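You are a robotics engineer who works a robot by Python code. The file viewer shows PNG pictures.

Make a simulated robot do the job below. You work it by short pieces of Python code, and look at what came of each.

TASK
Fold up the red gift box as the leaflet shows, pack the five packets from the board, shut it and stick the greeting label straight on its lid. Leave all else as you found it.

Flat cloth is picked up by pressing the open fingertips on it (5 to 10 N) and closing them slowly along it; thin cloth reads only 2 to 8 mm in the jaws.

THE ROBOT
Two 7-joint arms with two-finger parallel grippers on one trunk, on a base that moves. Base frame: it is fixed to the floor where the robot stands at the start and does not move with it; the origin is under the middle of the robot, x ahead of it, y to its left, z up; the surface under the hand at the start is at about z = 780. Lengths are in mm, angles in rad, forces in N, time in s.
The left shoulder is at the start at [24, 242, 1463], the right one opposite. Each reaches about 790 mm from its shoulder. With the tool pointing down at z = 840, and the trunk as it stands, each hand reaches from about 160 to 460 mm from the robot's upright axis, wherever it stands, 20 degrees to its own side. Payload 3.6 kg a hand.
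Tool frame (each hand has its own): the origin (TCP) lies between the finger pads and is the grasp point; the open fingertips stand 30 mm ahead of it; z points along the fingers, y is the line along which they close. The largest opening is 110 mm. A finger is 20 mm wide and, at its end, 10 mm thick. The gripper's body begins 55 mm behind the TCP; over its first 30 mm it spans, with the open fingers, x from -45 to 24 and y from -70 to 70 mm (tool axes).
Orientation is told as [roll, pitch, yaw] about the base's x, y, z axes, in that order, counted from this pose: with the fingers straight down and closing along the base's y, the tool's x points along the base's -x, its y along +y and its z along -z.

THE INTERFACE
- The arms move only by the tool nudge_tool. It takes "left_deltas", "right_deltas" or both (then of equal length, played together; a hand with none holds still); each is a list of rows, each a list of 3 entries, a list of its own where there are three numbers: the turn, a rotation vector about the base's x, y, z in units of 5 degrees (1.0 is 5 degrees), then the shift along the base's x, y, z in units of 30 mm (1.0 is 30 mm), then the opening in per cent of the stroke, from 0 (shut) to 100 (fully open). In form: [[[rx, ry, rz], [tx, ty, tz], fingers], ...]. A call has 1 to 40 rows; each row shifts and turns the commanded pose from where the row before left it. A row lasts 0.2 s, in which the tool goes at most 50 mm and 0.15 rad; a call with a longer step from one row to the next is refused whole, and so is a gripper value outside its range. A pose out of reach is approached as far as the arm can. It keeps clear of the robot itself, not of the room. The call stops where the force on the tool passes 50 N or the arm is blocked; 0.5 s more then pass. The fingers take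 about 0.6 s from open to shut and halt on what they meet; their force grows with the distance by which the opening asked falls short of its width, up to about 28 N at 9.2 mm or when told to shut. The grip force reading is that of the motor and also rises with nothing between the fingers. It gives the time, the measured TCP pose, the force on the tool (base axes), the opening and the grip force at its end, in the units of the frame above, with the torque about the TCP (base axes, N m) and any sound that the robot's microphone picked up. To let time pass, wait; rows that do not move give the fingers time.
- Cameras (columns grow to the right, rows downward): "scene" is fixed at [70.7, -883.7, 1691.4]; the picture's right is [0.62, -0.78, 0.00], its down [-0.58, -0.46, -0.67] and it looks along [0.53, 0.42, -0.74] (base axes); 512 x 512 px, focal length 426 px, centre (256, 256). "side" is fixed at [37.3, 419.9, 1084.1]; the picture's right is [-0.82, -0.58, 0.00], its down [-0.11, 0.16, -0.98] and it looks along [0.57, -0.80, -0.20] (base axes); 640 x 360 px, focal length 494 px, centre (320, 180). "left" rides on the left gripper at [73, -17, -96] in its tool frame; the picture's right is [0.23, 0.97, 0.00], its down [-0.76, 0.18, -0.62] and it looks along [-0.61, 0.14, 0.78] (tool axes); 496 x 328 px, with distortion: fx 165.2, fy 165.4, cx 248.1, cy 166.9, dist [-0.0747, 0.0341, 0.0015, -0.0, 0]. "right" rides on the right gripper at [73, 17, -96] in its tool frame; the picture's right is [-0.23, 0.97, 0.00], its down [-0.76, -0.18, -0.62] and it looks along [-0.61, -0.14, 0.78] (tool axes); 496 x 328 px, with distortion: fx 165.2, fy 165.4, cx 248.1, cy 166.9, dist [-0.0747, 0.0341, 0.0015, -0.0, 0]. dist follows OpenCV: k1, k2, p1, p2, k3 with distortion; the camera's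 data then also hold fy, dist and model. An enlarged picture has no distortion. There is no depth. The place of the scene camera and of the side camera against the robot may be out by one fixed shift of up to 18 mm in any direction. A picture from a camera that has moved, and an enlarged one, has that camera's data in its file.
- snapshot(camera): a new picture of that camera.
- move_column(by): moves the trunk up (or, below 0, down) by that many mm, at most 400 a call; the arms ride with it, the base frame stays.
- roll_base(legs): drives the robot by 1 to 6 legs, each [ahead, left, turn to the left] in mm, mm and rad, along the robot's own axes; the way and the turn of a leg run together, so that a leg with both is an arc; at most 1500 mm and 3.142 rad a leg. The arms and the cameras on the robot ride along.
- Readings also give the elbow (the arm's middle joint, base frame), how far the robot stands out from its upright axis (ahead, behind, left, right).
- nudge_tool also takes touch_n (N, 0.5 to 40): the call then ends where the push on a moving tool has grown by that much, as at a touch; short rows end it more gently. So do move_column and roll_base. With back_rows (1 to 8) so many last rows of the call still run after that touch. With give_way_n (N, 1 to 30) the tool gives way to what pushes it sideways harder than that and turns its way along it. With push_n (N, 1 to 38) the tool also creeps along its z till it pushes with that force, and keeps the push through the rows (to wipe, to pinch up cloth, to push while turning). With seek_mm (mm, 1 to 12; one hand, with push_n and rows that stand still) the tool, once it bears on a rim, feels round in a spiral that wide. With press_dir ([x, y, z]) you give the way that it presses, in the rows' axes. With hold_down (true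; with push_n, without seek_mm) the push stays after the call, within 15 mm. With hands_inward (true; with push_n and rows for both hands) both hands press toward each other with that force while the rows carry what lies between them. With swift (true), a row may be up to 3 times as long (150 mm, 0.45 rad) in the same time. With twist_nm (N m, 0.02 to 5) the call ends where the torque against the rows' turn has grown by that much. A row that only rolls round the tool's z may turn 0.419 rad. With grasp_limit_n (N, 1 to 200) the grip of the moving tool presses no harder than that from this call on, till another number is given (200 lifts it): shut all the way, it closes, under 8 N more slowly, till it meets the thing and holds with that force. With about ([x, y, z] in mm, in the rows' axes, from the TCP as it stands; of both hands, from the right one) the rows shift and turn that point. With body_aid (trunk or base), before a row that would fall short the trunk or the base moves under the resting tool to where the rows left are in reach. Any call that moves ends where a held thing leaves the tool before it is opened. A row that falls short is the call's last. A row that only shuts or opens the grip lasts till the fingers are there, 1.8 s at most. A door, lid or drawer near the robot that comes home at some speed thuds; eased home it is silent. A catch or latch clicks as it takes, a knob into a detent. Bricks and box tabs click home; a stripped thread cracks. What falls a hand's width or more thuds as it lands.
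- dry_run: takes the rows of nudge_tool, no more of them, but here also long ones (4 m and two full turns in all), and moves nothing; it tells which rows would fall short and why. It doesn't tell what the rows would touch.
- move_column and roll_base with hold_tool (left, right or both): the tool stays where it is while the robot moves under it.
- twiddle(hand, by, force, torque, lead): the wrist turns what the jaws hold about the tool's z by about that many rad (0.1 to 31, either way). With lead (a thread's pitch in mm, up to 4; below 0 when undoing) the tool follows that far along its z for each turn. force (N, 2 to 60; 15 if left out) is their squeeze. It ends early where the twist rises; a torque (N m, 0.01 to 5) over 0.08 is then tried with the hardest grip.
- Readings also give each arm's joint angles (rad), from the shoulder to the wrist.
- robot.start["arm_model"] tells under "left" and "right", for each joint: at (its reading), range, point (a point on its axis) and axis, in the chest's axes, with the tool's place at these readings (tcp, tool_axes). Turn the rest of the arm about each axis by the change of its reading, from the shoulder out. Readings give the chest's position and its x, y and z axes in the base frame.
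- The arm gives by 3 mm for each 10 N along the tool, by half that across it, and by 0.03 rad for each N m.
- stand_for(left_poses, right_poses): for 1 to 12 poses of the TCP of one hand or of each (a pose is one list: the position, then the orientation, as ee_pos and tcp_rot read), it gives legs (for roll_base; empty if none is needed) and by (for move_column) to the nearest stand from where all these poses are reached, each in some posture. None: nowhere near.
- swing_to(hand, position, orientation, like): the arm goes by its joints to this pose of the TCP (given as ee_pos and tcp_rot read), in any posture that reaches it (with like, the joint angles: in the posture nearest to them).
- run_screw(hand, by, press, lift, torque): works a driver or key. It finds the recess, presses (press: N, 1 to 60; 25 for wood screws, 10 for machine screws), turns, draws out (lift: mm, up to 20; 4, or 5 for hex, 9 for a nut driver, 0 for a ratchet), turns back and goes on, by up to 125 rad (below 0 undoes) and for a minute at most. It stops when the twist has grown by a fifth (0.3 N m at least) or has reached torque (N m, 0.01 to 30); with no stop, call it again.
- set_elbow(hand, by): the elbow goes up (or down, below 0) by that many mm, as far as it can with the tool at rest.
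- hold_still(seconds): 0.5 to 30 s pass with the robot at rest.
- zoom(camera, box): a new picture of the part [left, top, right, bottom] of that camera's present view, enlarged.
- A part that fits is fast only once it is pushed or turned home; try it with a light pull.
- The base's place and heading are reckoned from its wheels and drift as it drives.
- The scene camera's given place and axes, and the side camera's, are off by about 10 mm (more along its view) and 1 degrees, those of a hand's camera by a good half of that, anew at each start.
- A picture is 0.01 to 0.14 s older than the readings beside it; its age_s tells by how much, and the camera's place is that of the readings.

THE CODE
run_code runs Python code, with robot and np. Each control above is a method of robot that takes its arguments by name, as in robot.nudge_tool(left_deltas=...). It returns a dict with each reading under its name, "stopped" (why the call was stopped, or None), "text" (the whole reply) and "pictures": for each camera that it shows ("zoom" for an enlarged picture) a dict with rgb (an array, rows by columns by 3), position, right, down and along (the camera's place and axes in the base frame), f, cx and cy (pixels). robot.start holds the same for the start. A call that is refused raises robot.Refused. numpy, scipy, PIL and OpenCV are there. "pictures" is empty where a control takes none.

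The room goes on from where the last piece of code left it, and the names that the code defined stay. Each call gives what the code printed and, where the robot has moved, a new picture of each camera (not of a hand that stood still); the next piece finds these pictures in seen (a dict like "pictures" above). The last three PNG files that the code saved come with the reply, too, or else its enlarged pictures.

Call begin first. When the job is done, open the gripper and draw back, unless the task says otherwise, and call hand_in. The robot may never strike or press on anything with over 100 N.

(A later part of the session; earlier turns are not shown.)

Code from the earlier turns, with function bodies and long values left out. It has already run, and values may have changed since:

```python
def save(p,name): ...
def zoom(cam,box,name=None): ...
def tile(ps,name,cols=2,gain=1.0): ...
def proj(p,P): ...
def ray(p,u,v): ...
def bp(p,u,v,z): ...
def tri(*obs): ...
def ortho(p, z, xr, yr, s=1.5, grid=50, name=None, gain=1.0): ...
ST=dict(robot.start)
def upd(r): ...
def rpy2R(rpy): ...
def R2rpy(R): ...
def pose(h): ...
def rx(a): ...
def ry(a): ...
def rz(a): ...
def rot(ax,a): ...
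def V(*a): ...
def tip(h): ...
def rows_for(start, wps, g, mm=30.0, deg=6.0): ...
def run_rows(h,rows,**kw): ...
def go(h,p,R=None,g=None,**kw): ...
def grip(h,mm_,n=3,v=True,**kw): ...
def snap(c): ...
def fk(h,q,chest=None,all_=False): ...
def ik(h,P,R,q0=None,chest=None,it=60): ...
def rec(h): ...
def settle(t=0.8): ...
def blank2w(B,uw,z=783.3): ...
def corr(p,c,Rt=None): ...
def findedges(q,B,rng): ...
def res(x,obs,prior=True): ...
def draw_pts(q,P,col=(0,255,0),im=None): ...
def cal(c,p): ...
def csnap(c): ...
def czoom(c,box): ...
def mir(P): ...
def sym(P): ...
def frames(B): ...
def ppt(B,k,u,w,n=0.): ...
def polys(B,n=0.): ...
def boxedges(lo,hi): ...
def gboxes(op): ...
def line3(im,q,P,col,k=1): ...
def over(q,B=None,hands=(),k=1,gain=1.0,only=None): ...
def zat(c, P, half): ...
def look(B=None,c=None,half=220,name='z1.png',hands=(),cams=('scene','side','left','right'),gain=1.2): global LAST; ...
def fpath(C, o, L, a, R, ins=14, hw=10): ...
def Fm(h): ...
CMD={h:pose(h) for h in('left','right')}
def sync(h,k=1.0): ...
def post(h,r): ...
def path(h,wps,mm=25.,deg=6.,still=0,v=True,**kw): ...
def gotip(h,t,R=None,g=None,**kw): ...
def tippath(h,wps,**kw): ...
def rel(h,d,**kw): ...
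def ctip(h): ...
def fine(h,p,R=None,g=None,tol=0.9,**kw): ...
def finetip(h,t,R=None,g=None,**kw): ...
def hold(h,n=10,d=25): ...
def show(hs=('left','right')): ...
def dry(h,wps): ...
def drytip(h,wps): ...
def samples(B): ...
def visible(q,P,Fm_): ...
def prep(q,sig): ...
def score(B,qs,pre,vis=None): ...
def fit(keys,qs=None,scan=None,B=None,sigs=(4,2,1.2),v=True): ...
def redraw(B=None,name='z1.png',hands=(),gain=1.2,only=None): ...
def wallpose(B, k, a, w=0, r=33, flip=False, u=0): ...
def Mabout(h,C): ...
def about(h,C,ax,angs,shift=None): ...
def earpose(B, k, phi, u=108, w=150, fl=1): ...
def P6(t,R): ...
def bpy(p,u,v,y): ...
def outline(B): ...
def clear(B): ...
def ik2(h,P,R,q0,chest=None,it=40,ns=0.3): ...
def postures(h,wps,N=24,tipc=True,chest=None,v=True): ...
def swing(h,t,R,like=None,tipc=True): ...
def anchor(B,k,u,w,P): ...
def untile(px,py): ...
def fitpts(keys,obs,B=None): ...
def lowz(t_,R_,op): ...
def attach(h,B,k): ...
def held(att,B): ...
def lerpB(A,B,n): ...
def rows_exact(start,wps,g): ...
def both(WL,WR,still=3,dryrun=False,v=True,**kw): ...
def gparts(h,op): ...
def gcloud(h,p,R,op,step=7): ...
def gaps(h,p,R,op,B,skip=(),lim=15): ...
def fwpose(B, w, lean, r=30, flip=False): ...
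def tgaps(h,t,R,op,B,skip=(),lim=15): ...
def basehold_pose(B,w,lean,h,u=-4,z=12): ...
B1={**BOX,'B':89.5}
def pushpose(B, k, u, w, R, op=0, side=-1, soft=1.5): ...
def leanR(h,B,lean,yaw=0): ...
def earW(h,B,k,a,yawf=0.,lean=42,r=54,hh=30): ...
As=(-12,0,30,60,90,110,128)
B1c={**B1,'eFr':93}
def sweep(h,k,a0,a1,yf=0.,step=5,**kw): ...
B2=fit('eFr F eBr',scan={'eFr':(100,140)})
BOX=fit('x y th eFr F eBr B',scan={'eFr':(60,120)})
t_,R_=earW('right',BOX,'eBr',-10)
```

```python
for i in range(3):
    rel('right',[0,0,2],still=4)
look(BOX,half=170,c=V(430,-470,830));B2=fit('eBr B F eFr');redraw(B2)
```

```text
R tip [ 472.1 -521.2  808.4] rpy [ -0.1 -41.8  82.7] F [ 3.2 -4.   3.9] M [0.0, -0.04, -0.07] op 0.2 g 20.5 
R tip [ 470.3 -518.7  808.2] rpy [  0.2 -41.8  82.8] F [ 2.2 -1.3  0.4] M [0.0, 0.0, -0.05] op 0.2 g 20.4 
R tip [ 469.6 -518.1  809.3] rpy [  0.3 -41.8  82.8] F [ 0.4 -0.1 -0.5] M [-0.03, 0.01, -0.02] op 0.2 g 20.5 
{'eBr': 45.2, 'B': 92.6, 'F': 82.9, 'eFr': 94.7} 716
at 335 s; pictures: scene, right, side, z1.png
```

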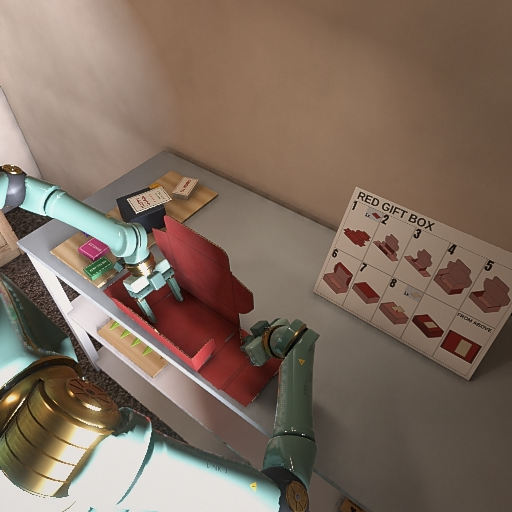

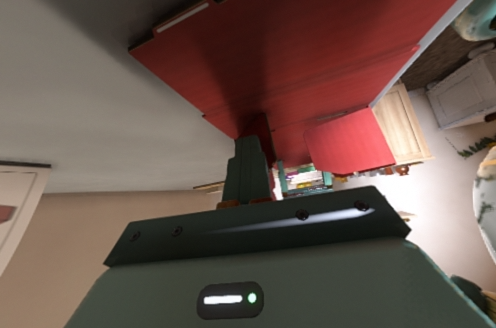

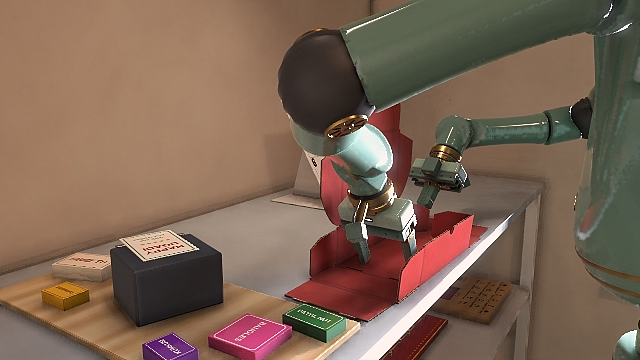

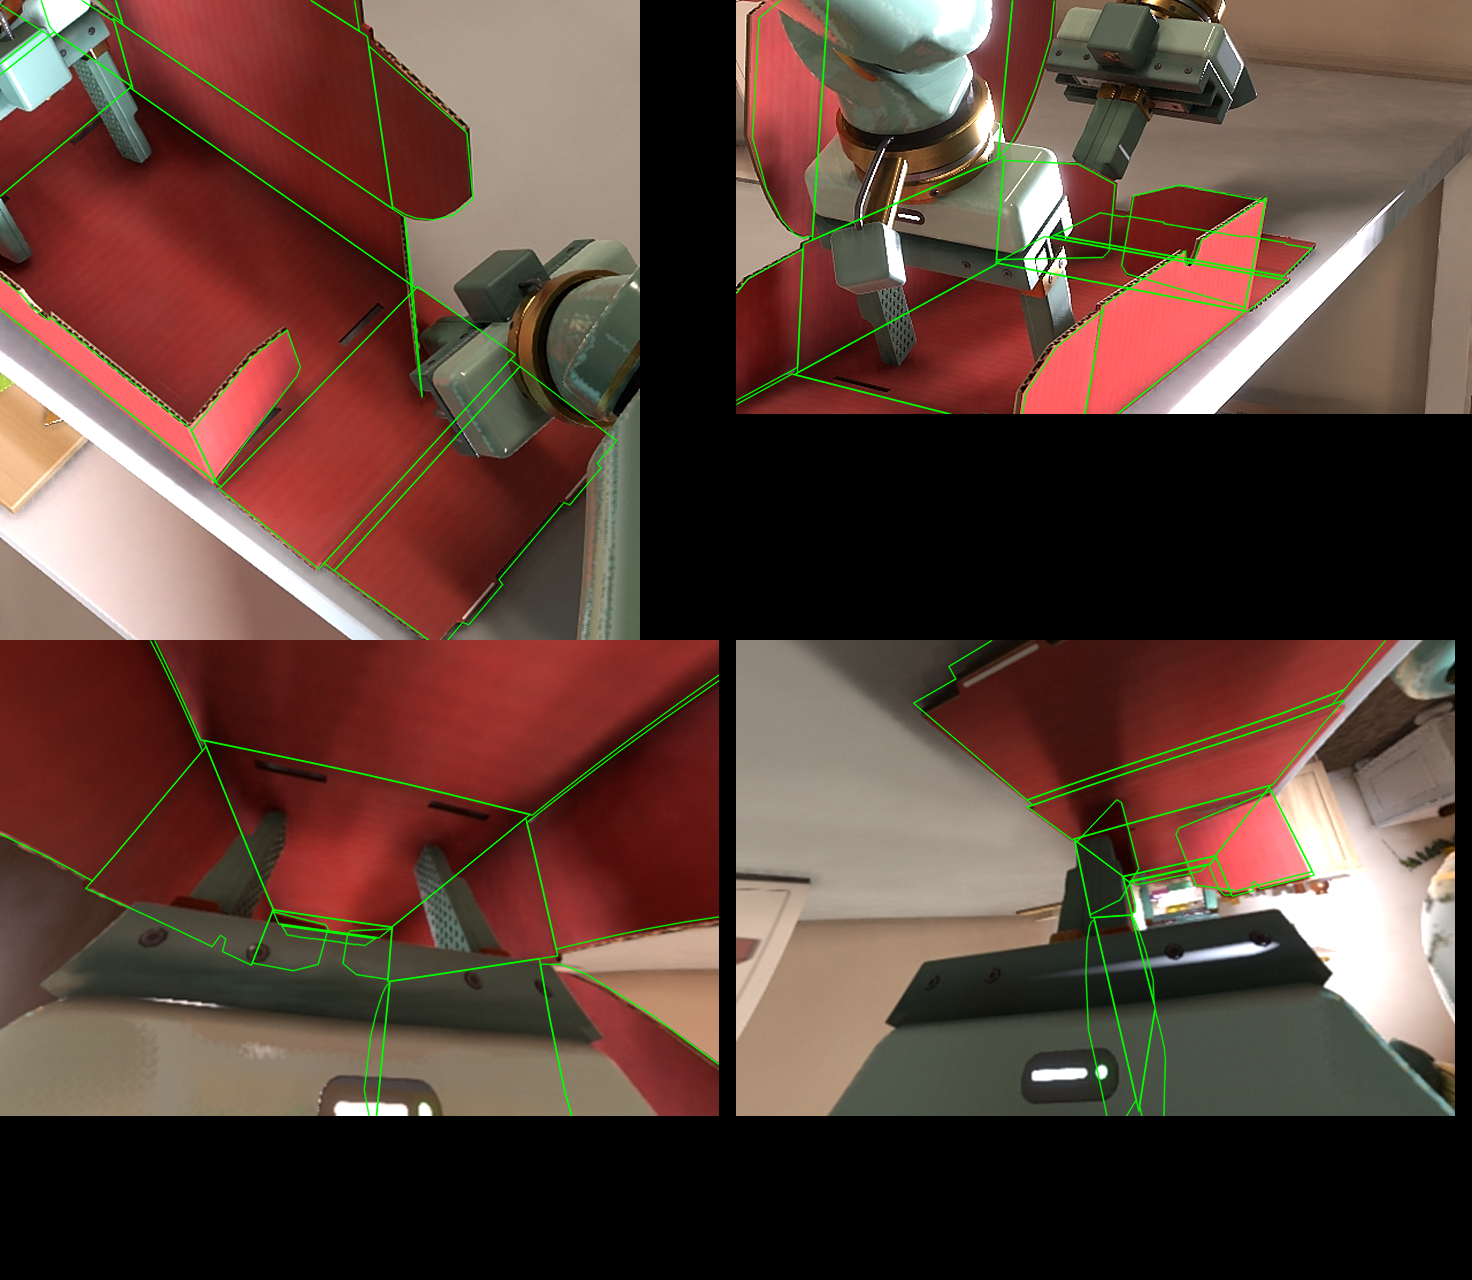

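```python
def sweep(h,k,a0,a1,yf=0.,step=5,h0=30,h1=None,**kw):
    h1=h0 if h1 is None else h1
    n=max(1,int(abs(a1-a0)/step));W=[earW(h,BOX,k,a,yf,hh=hh,**kw) for a,hh in zip(np.linspace(a0,a1,n+1)[1:],np.linspace(h0,h1,n+1)[1:])]
    tippath(h,W,still=4,v=False);print(k,a1,'F',Fm(h),'other',Fm('left' if h=='right' else 'right'),ST['stopped']);return np.linalg.norm(Fm(h))
BOX=dict(B2);BOX['B']=91
for a0,a1,h0,h1 in((45,70,36,39),(70,95,39,41),(95,115,41,41),(115,135,41,40)):
    f=sweep('right','eBr',a0,a1,0.18,h0=h0,h1=h1);BOX['eBr']=a1
    if f>6: break
look(BOX,half=170,c=V(430,-470,830));B2=fit('eBr B F eFr');redraw(B2)
```

```text
eBr 70 F [ 0.8 -1.2  1.5] other [-2.   1.9 11.9] None
eBr 95 F [ 0.8 -0.3 -0.8] other [-2.1  1.7 11.6] None
eBr 115 F [-0.8 -0.3  0.6] other [-1.3  1.  11.6] None
eBr 135 F [-0.9 -1.2  1. ] other [-2.1  1.9 12.8] None
{'eBr': 135.1, 'B': 91.6, 'F': 82.9, 'eFr': 94.5} 654
at 343 s; pictures: scene, right, side, z1.png
```

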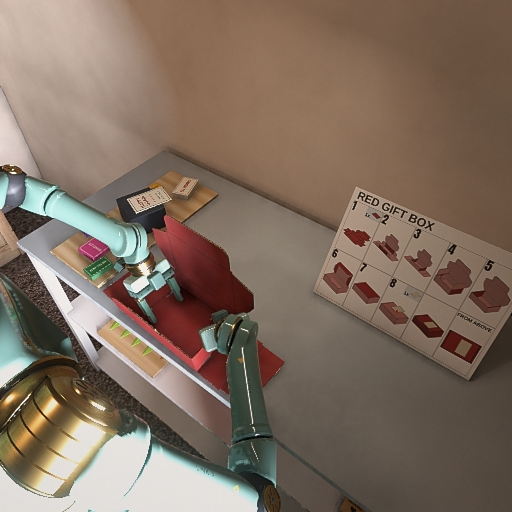

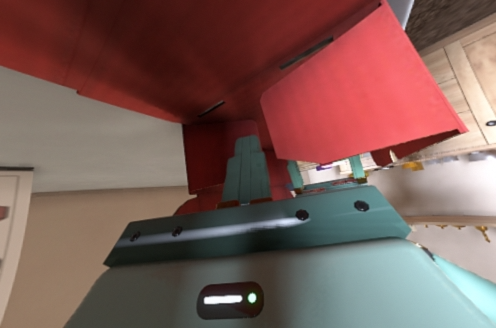

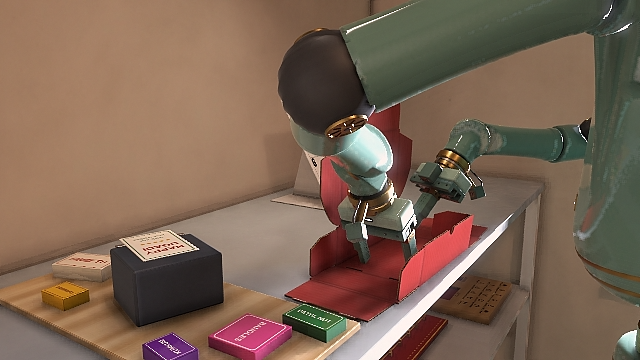

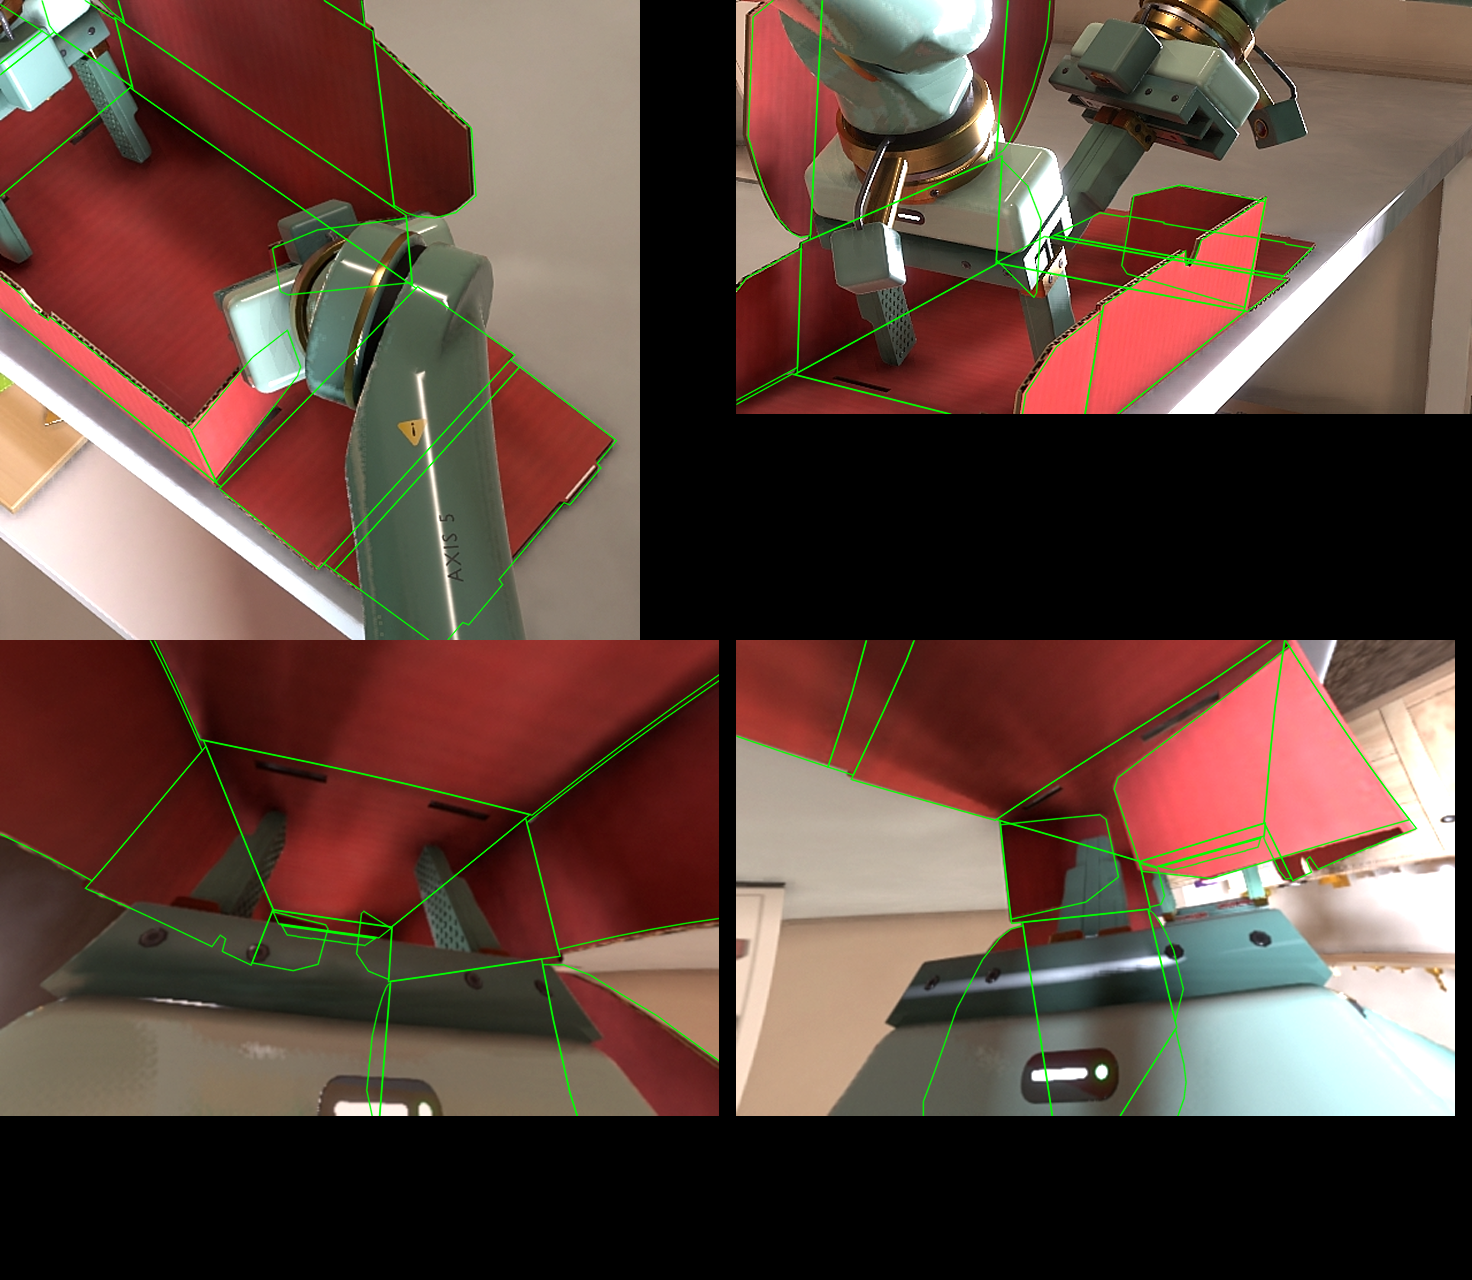

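```python
sweep('right','eBr',135,80,0.18,step=8,h0=40,h1=42)
rel('right',-60*CMD['right'][1][:,2]+[0,-20,0],v=False)
gotip('right',V(390,-640,920),leanR('right',BOX,25),still=2,v=False)
BOX['eBr']=95;look(BOX,half=170,c=V(430,-450,830));BOX=fit('x y th eBr B F eFr',scan={'eBr':(70,120)});redraw(BOX)
```

```text
eBr 80 F [-0.8  0.2 -0.4] other [-1.6  2.1 12. ] None
{'x': 422.0, 'y': -360.5, 'th': -0.7, 'eBr': 90.5, 'B': 89.3, 'F': 83.4, 'eFr': 94.7} 809
at 347 s; pictures: scene, right, side, z1.png
```

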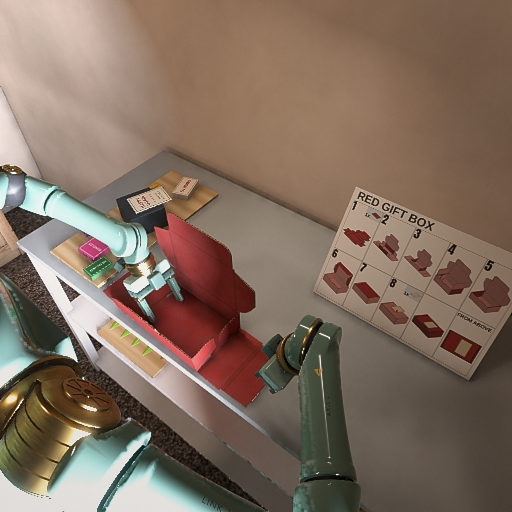

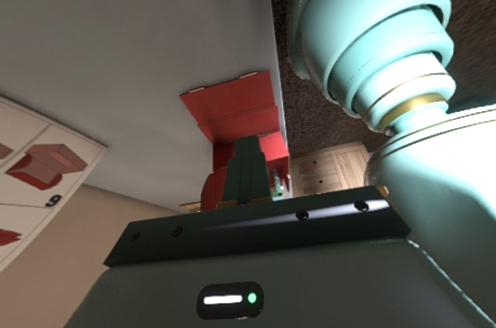

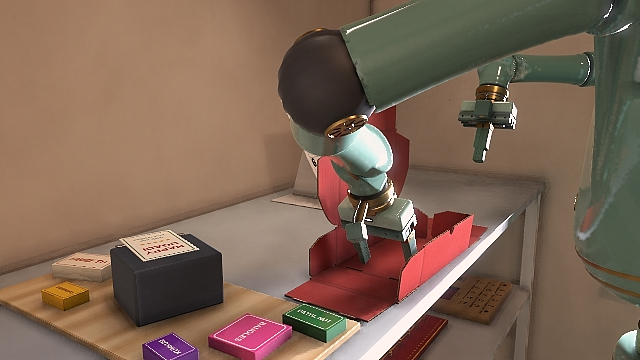

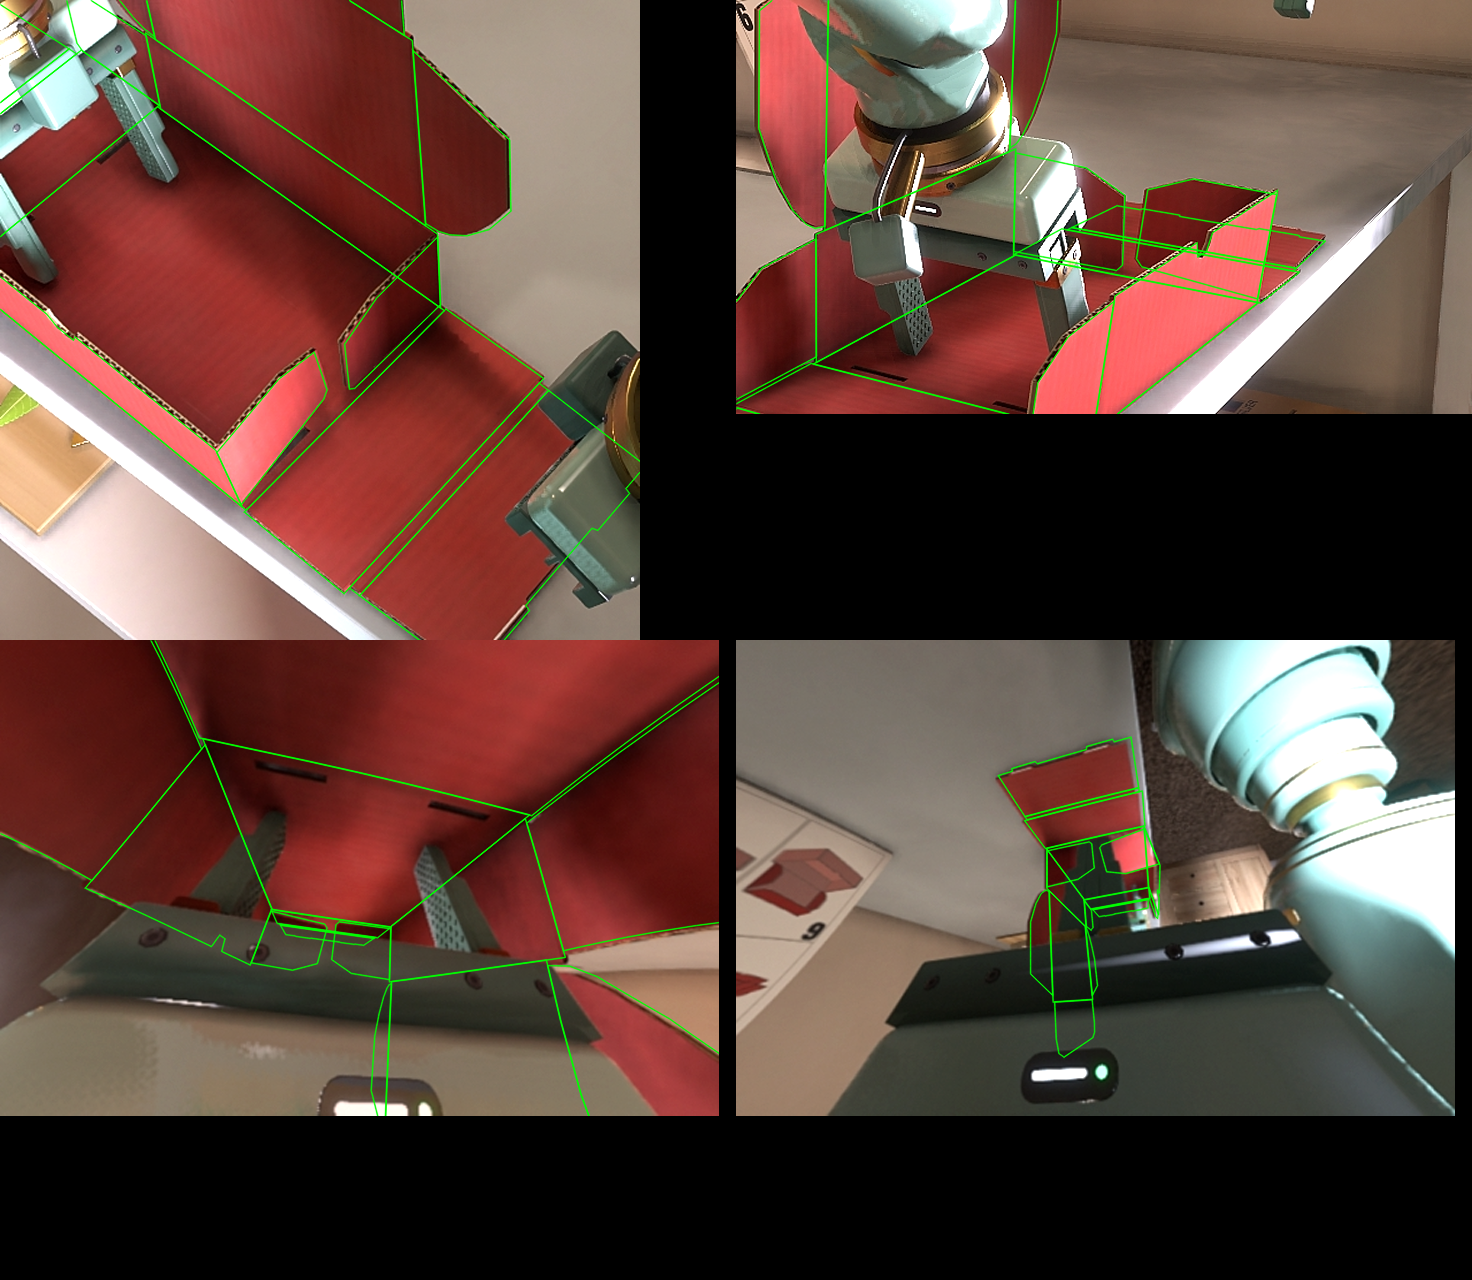

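```python
sync('left');rel('left',[0,5,40],v=False);rel('left',[-10,50,70],v=False);gotip('left',V(340,-130,890),leanR('left',BOX,35),0,v=False)
tH,RH=basehold_pose(BOX,-45,-15,'right');print(RH[:,2],tgaps('right',tH-[0,0,12],RH,80,BOX,lim=20))
gotip('right',tH+[-15,-60,110],RH,72,v=False);gotip('right',tH+[-3,-5,80],RH,v=False);finetip('right',tH,RH)
hold('right',12)
W=[earW('left',BOX,'eFl',a) for a in As];print(drytip('left',W))
t_,R_=earW('left',BOX,'eFl',-14)
gotip('left',t_+[0,30,30],R_,v=False);finetip('left',t_,R_)
for a0,a1,h0,h1 in((-14,45,30,32),(45,90,32,33),(90,133,33,31)):
    f=sweep('left','eFl',a0,a1,0,h0=h0,h1=h1);BOX['eFl']=a1
    if f>6: break
look(BOX,half=170,c=V(420,-280,830))
```

```text
[ 0.   0.3 -1. ] [(0, 'f1', 'base'), (0, 'f2', 'base'), (3, 'f1', 'table'), (3, 'f2', 'table'), (18, 'body', 'fr'), (18, 'body', 'lid')]
R tip [ 417.9 -406.3  785.6] rpy [  0.  -15.2  89.6] F [ 0.2  0.5 13.2] M [-0.03, 0.11, 0.0] op 79.5 g 0.0 
every row is in reach
eFl 45 F [-0.2  0.5 -0.3] other [-0.2 -0.6 12.7] None
eFl 90 F [-0.7  0.8 -0.5] other [ 0.5 -0.3 14. ] None
eFl 133 F [ 1.2  0.4 -0.4] other [-0.5 -0.2 13. ] None
at 376 s; pictures: scene, right, left, side, z1.png
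```

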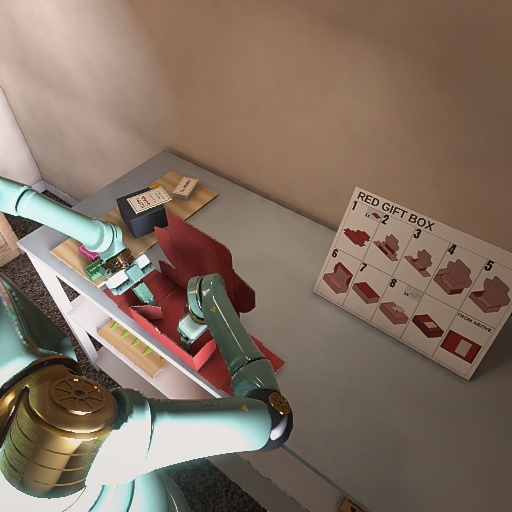

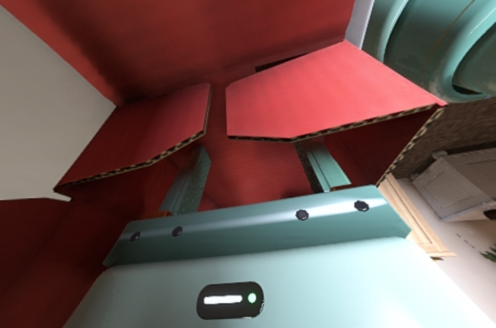

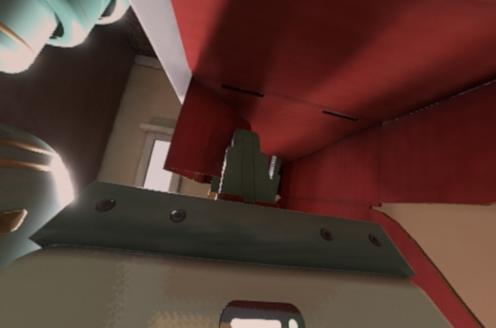

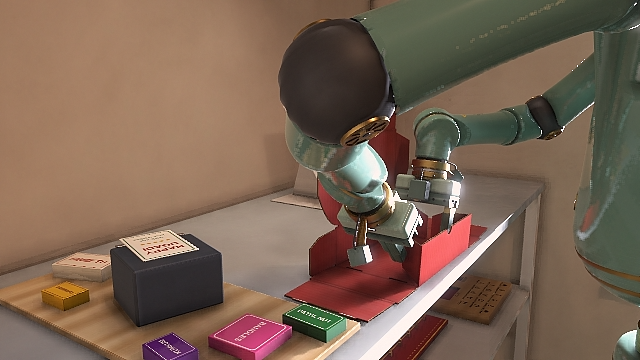

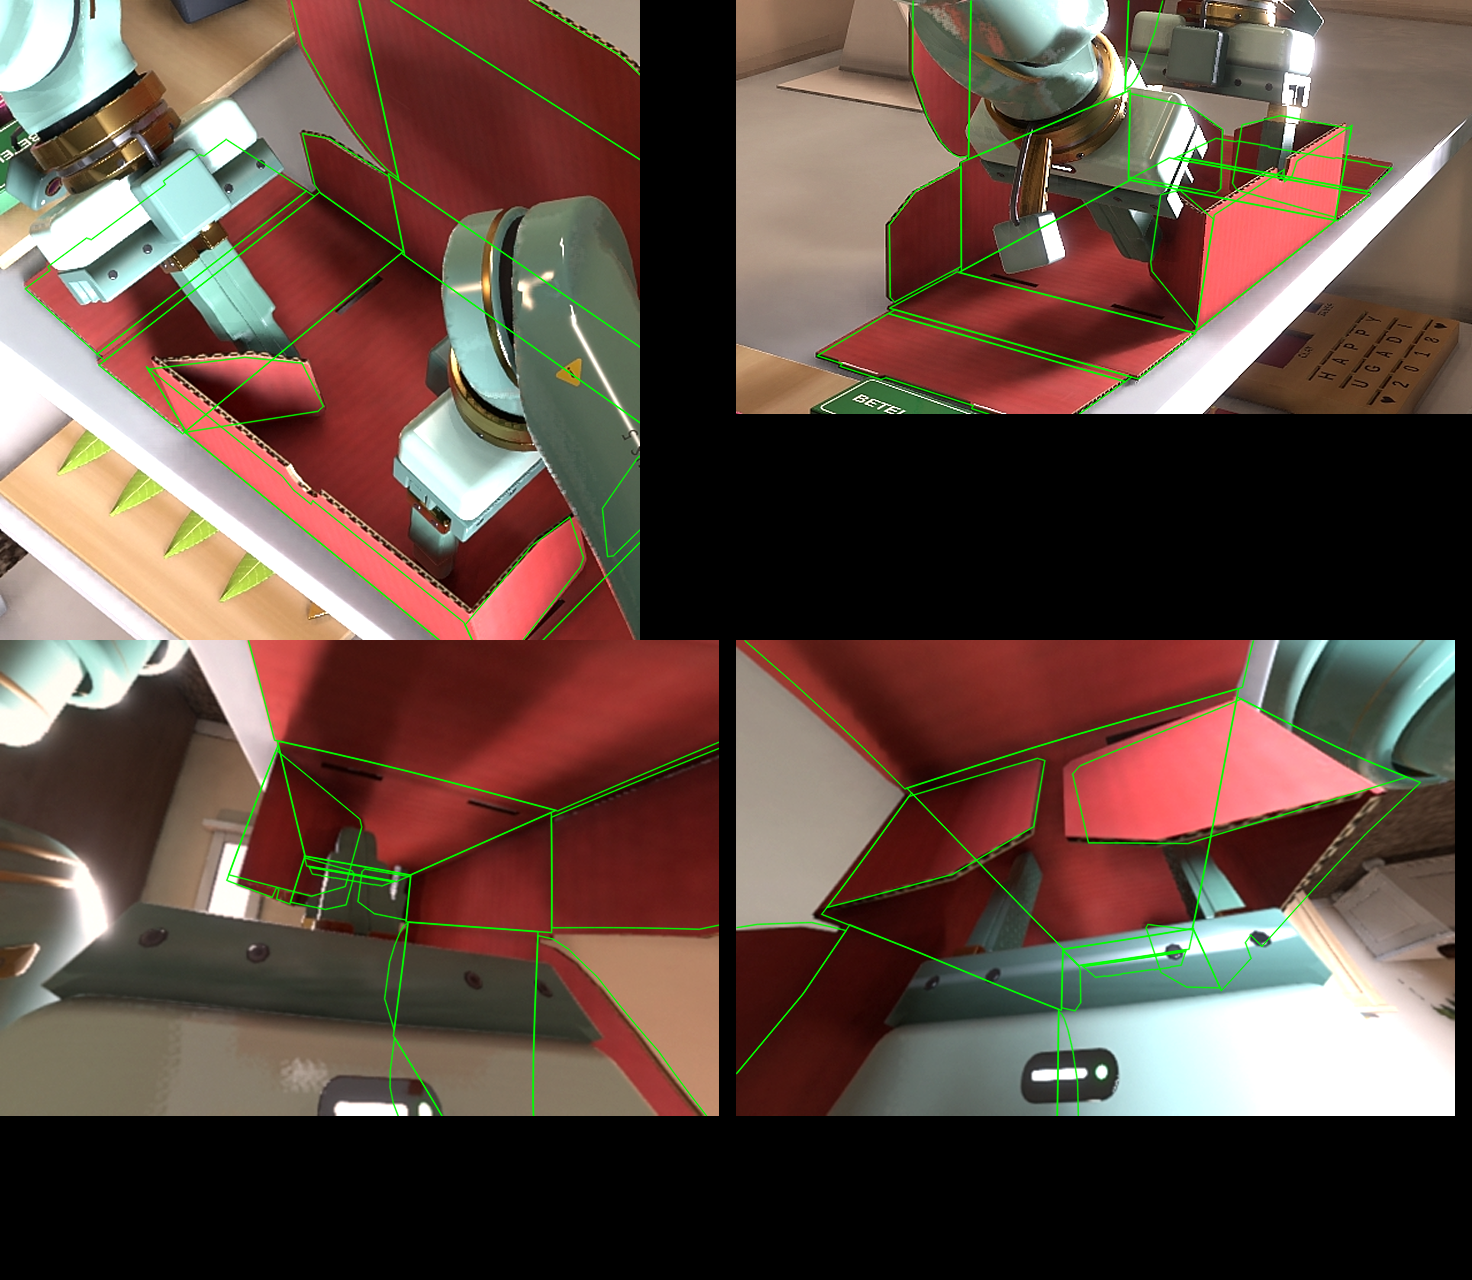

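```python
sweep('left','eFl',133,82,step=8,h0=31,h1=31);BOX['eFl']=92;BOX['F']=86
rel('left',-60*CMD['left'][1][:,2]+[0,50,10],v=False)
t_,R_=earW('left',BOX,'eBl',-12,hh=28)
print(tgaps('left',t_+[0,45,35],R_,0,BOX),drytip('left',[(t_+[0,45,35],R_)]+[earW('left',BOX,'eBl',a,0.18) for a in As]))
gotip('left',t_+[0,45,35],R_,v=False);finetip('left',t_,R_);print(ST['left_elbow'])
for a0,a1,h0,h1 in((-12,20,28,30),(20,45,30,35),(45,70,35,38),(70,95,38,40),(95,115,40,40),(115,136,40,39)):
    f=sweep('left','eBl',a0,a1,0.18,h0=h0,h1=h1);BOX['eBl']=a1
    if f>6: break
look(BOX,half=170,c=V(440,-280,830))
```

```text
eFl 82 F [-0.1  0.1 -0.8] other [ 0.5 -0.3 13.4] None
[] every row is in reach
[293.6, 68.0, 1091.2]
eBl 20 F [ 1.5 -0.6  0.9] other [-0.6  0.2 11.9] None
eBl 45 F [ 0.8  1.  -0.8] other [-0.5 -0.5 13.2] None
eBl 70 F [ 0.5  1.  -0.4] other [-0.2 -0.1 12.3] None
eBl 95 F [0.4 1.4 0. ] other [-0.9 -0.6 12.5] None
eBl 115 F [-0.4  0.9 -0.8] other [ 0.4  0.3 12.6] None
eBl 136 F [-0.1  1.3 -0.9] other [ 1.3  0.1 12.8] None
at 396 s; pictures: scene, left, side, z1.png
```

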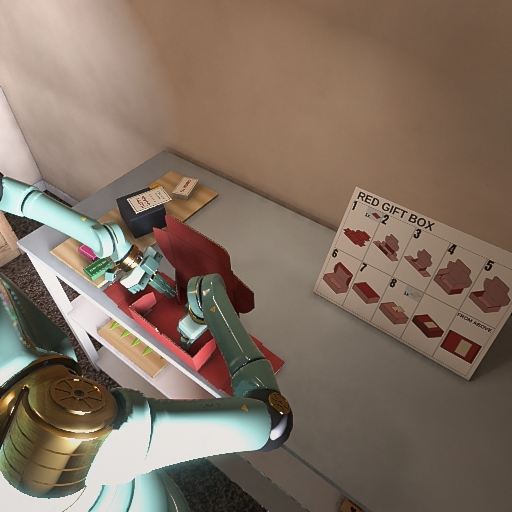

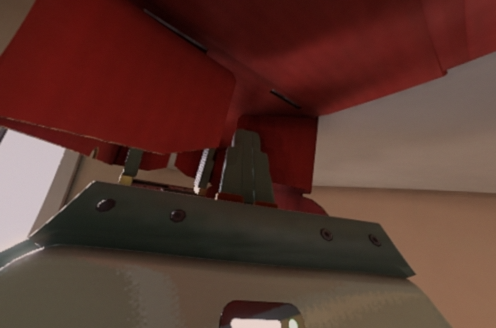

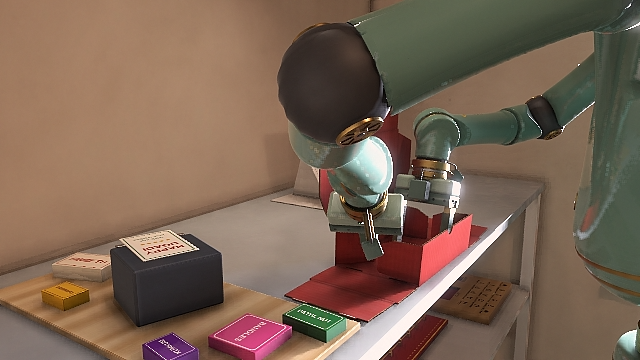

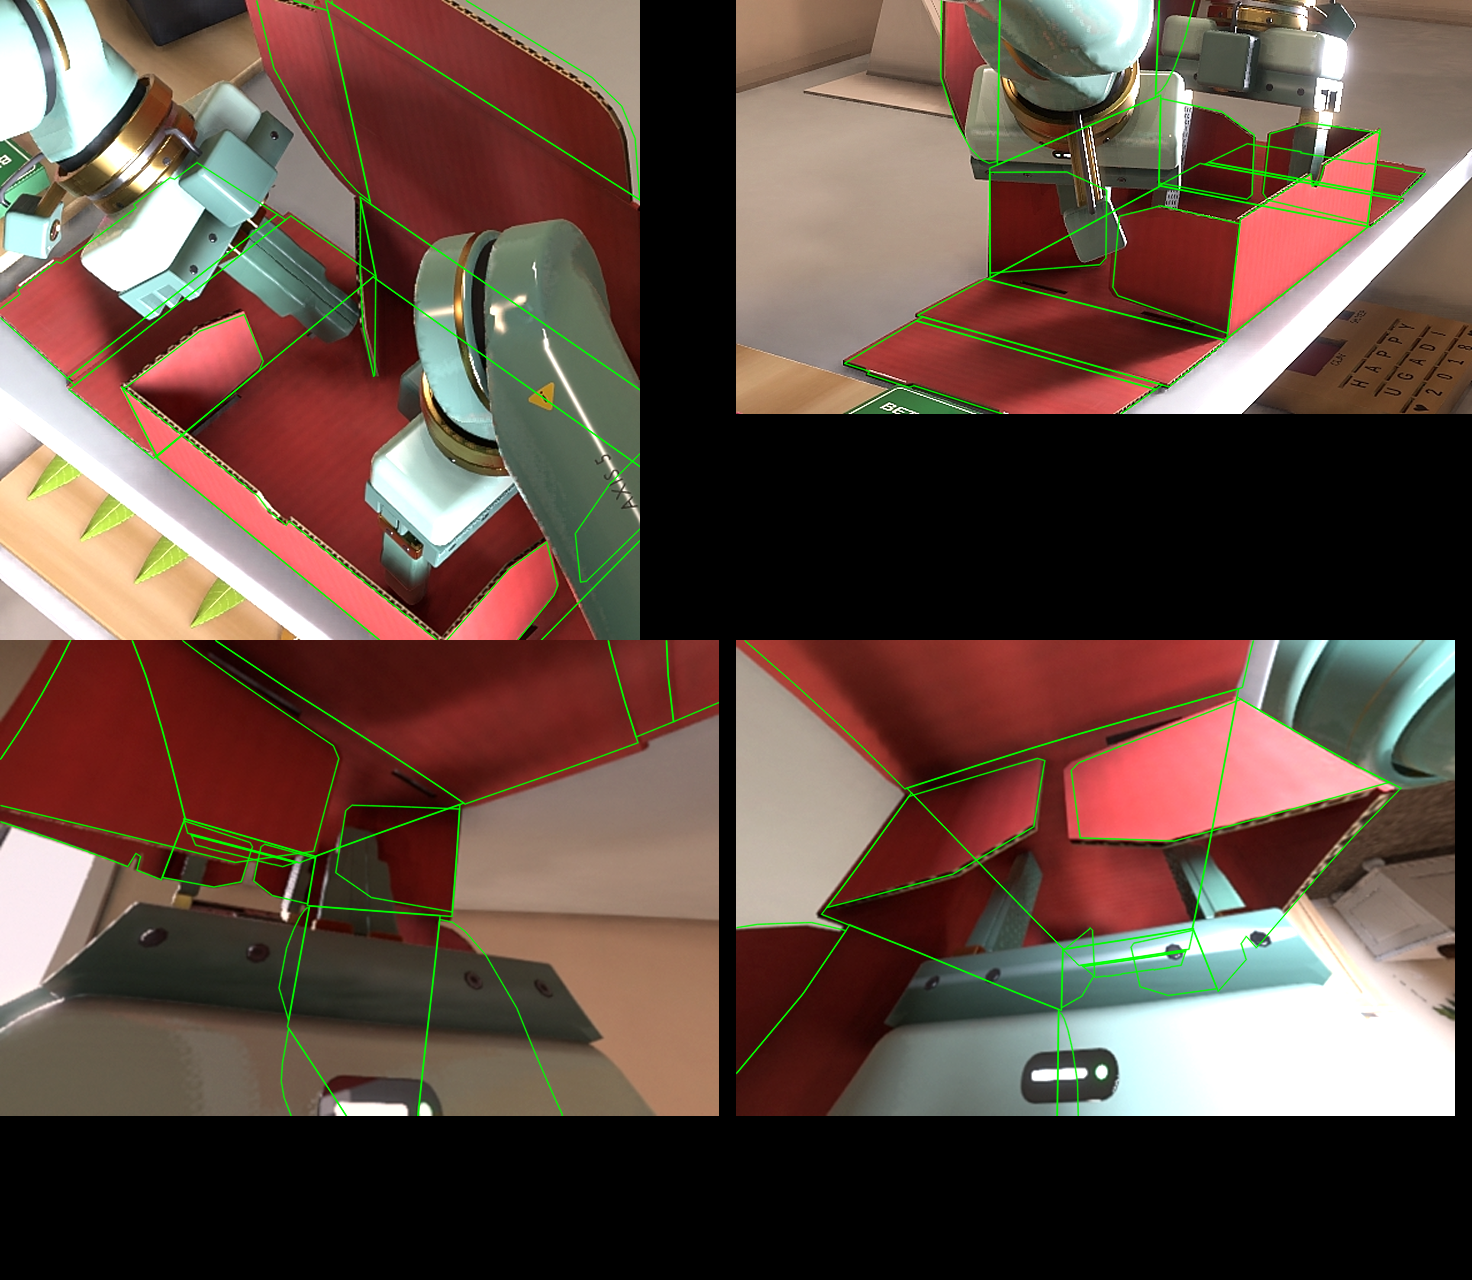

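```python
sweep('left','eBl',136,80,0.18,step=8,h0=39,h1=41)
rel('left',-60*CMD['left'][1][:,2]+[0,20,0],v=False)
gotip('left',V(440,-130,900),leanR('left',BOX,35),still=2,v=False)
BOX['eBl']=92;look(BOX,half=170,c=V(430,-290,830));BOX=fit('x y th eBl eFl eBr eFr B F',scan={'eBl':(70,120)});redraw(BOX)
```

```text
eBl 80 F [ 0.2 -0.2  0.1] other [ 0.5  0.5 12.1] None
{'x': 422.5, 'y': -361.3, 'th': -0.4, 'eBl': 91.3, 'eFl': 89.6, 'eBr': 90.9, 'eFr': 95.9, 'B': 88.9, 'F': 87.6} 860
at 401 s; pictures: scene, left, side, z1.png
```

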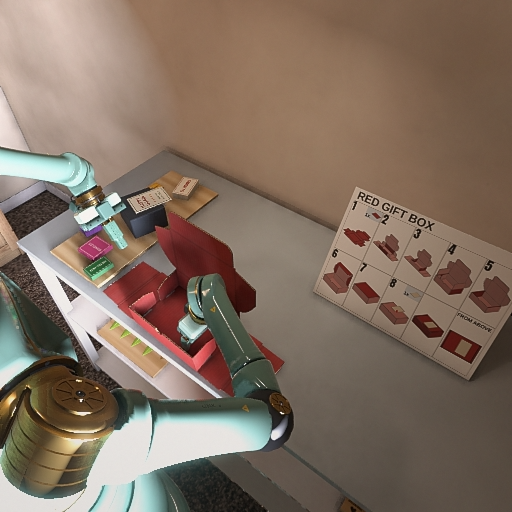

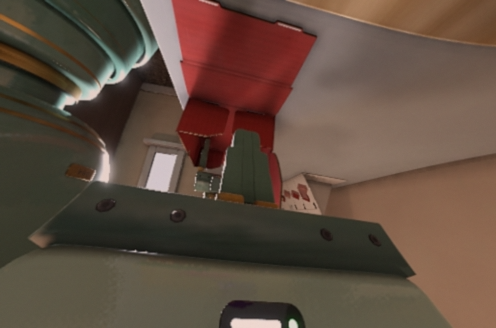

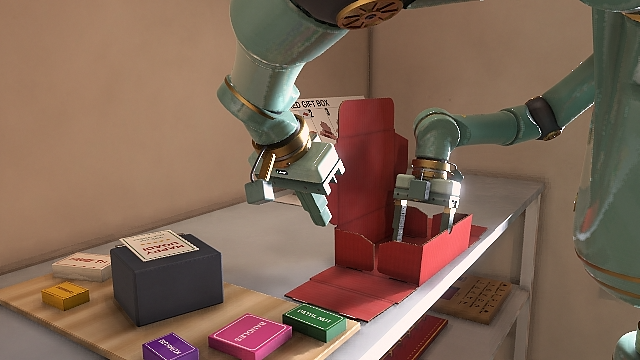

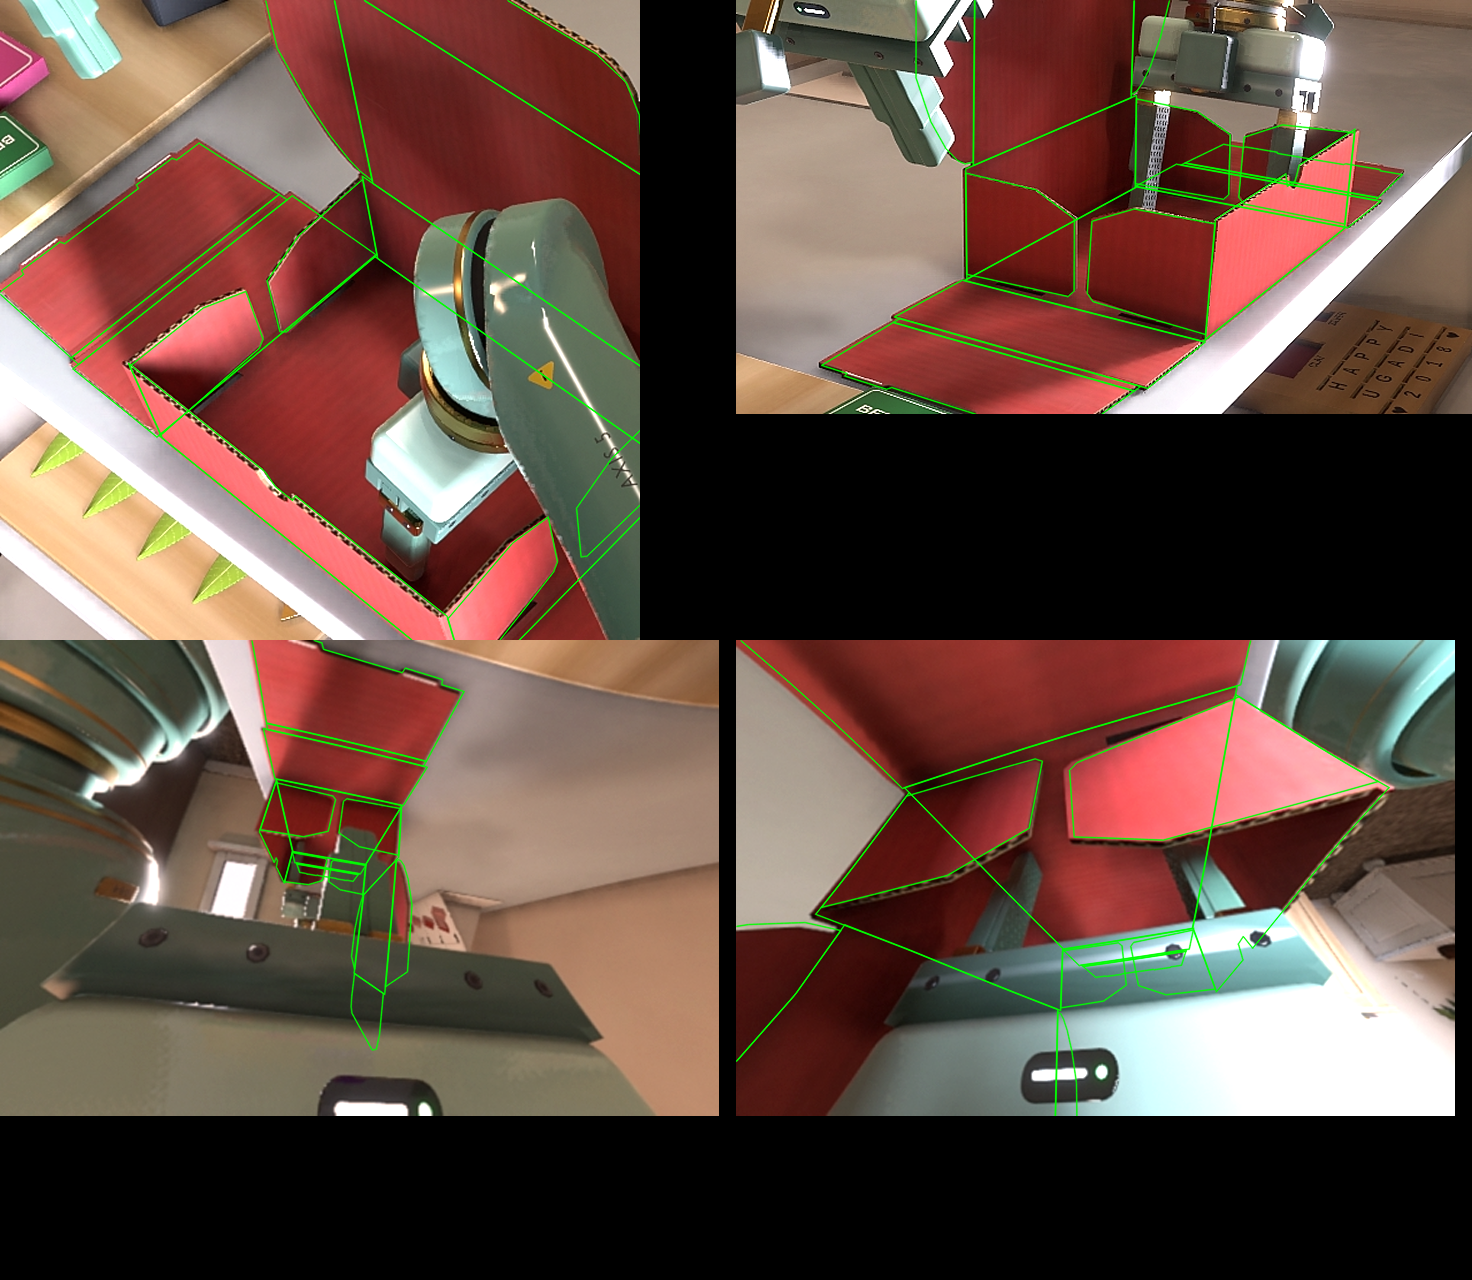

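```python
sync('right');rel('right',[0,-3,40],v=False);rel('right',[-5,-5,50],v=False)
def fw(h,B,w,lean,r=27): return fwpose(B,w,lean,r=r,flip=(h=='right'))
t_,R_=fw('right',BOX,-45,-15);print(R_.round(2).tolist(),tgaps('right',t_,R_,30,BOX,['F']))
Bn={**BOX,'x':402,'y':-372,'th':30,'z':782.5};print([clear(b_) for b_ in lerpB(BOX,Bn,4)])
gotip('right',t_-62*R_[:,2],R_,28,v=False);finetip('right',t_,R_,mm=12)
for g in (20,8): grip('right',g,n=2,v=False)
grip('right',0,n=3)
gotip('left',V(330,-60,930),leanR('left',BOX,35),v=False)
AR=attach('right',BOX,'F')
path('right',[held(AR,b_) for b_ in lerpB(BOX,Bn,16)],still=3);BOX={**Bn,'z':781.7}
look(BOX,half=220,c=V(380,-300,830));BOX=fit('x y th eBl eFl B F');redraw(BOX)
```

```text
[[0.0, -1.0, 0.04], [-0.97, 0.01, 0.26], [-0.26, -0.04, -0.97]] []
[(191, 22, 333), (165, 22, 317), (141, 27, 294), (120, 39, 265)]
R tip [ 343.6 -405.4  809.5] rpy [ -2.6 -15.1  90.5] F [ 0.  -0.8  0.4] M [-0.03, -0.02, 0.06] op 2.4 g 28.7 
R tip [ 356.4 -449.9  810.1] rpy [ -2.2 -15.1 120.4] F [-0.4 -0.8  0.3] M [0.08, 0.02, 0.0] op 2.4 g 28.1 
{'x': 400.6, 'y': -370.2, 'th': 29.3, 'eBl': 92.6, 'eFl': 89.6, 'B': 90.2, 'F': 87.9} 1087
at 417 s; pictures: scene, right, left, side, z1.png
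```

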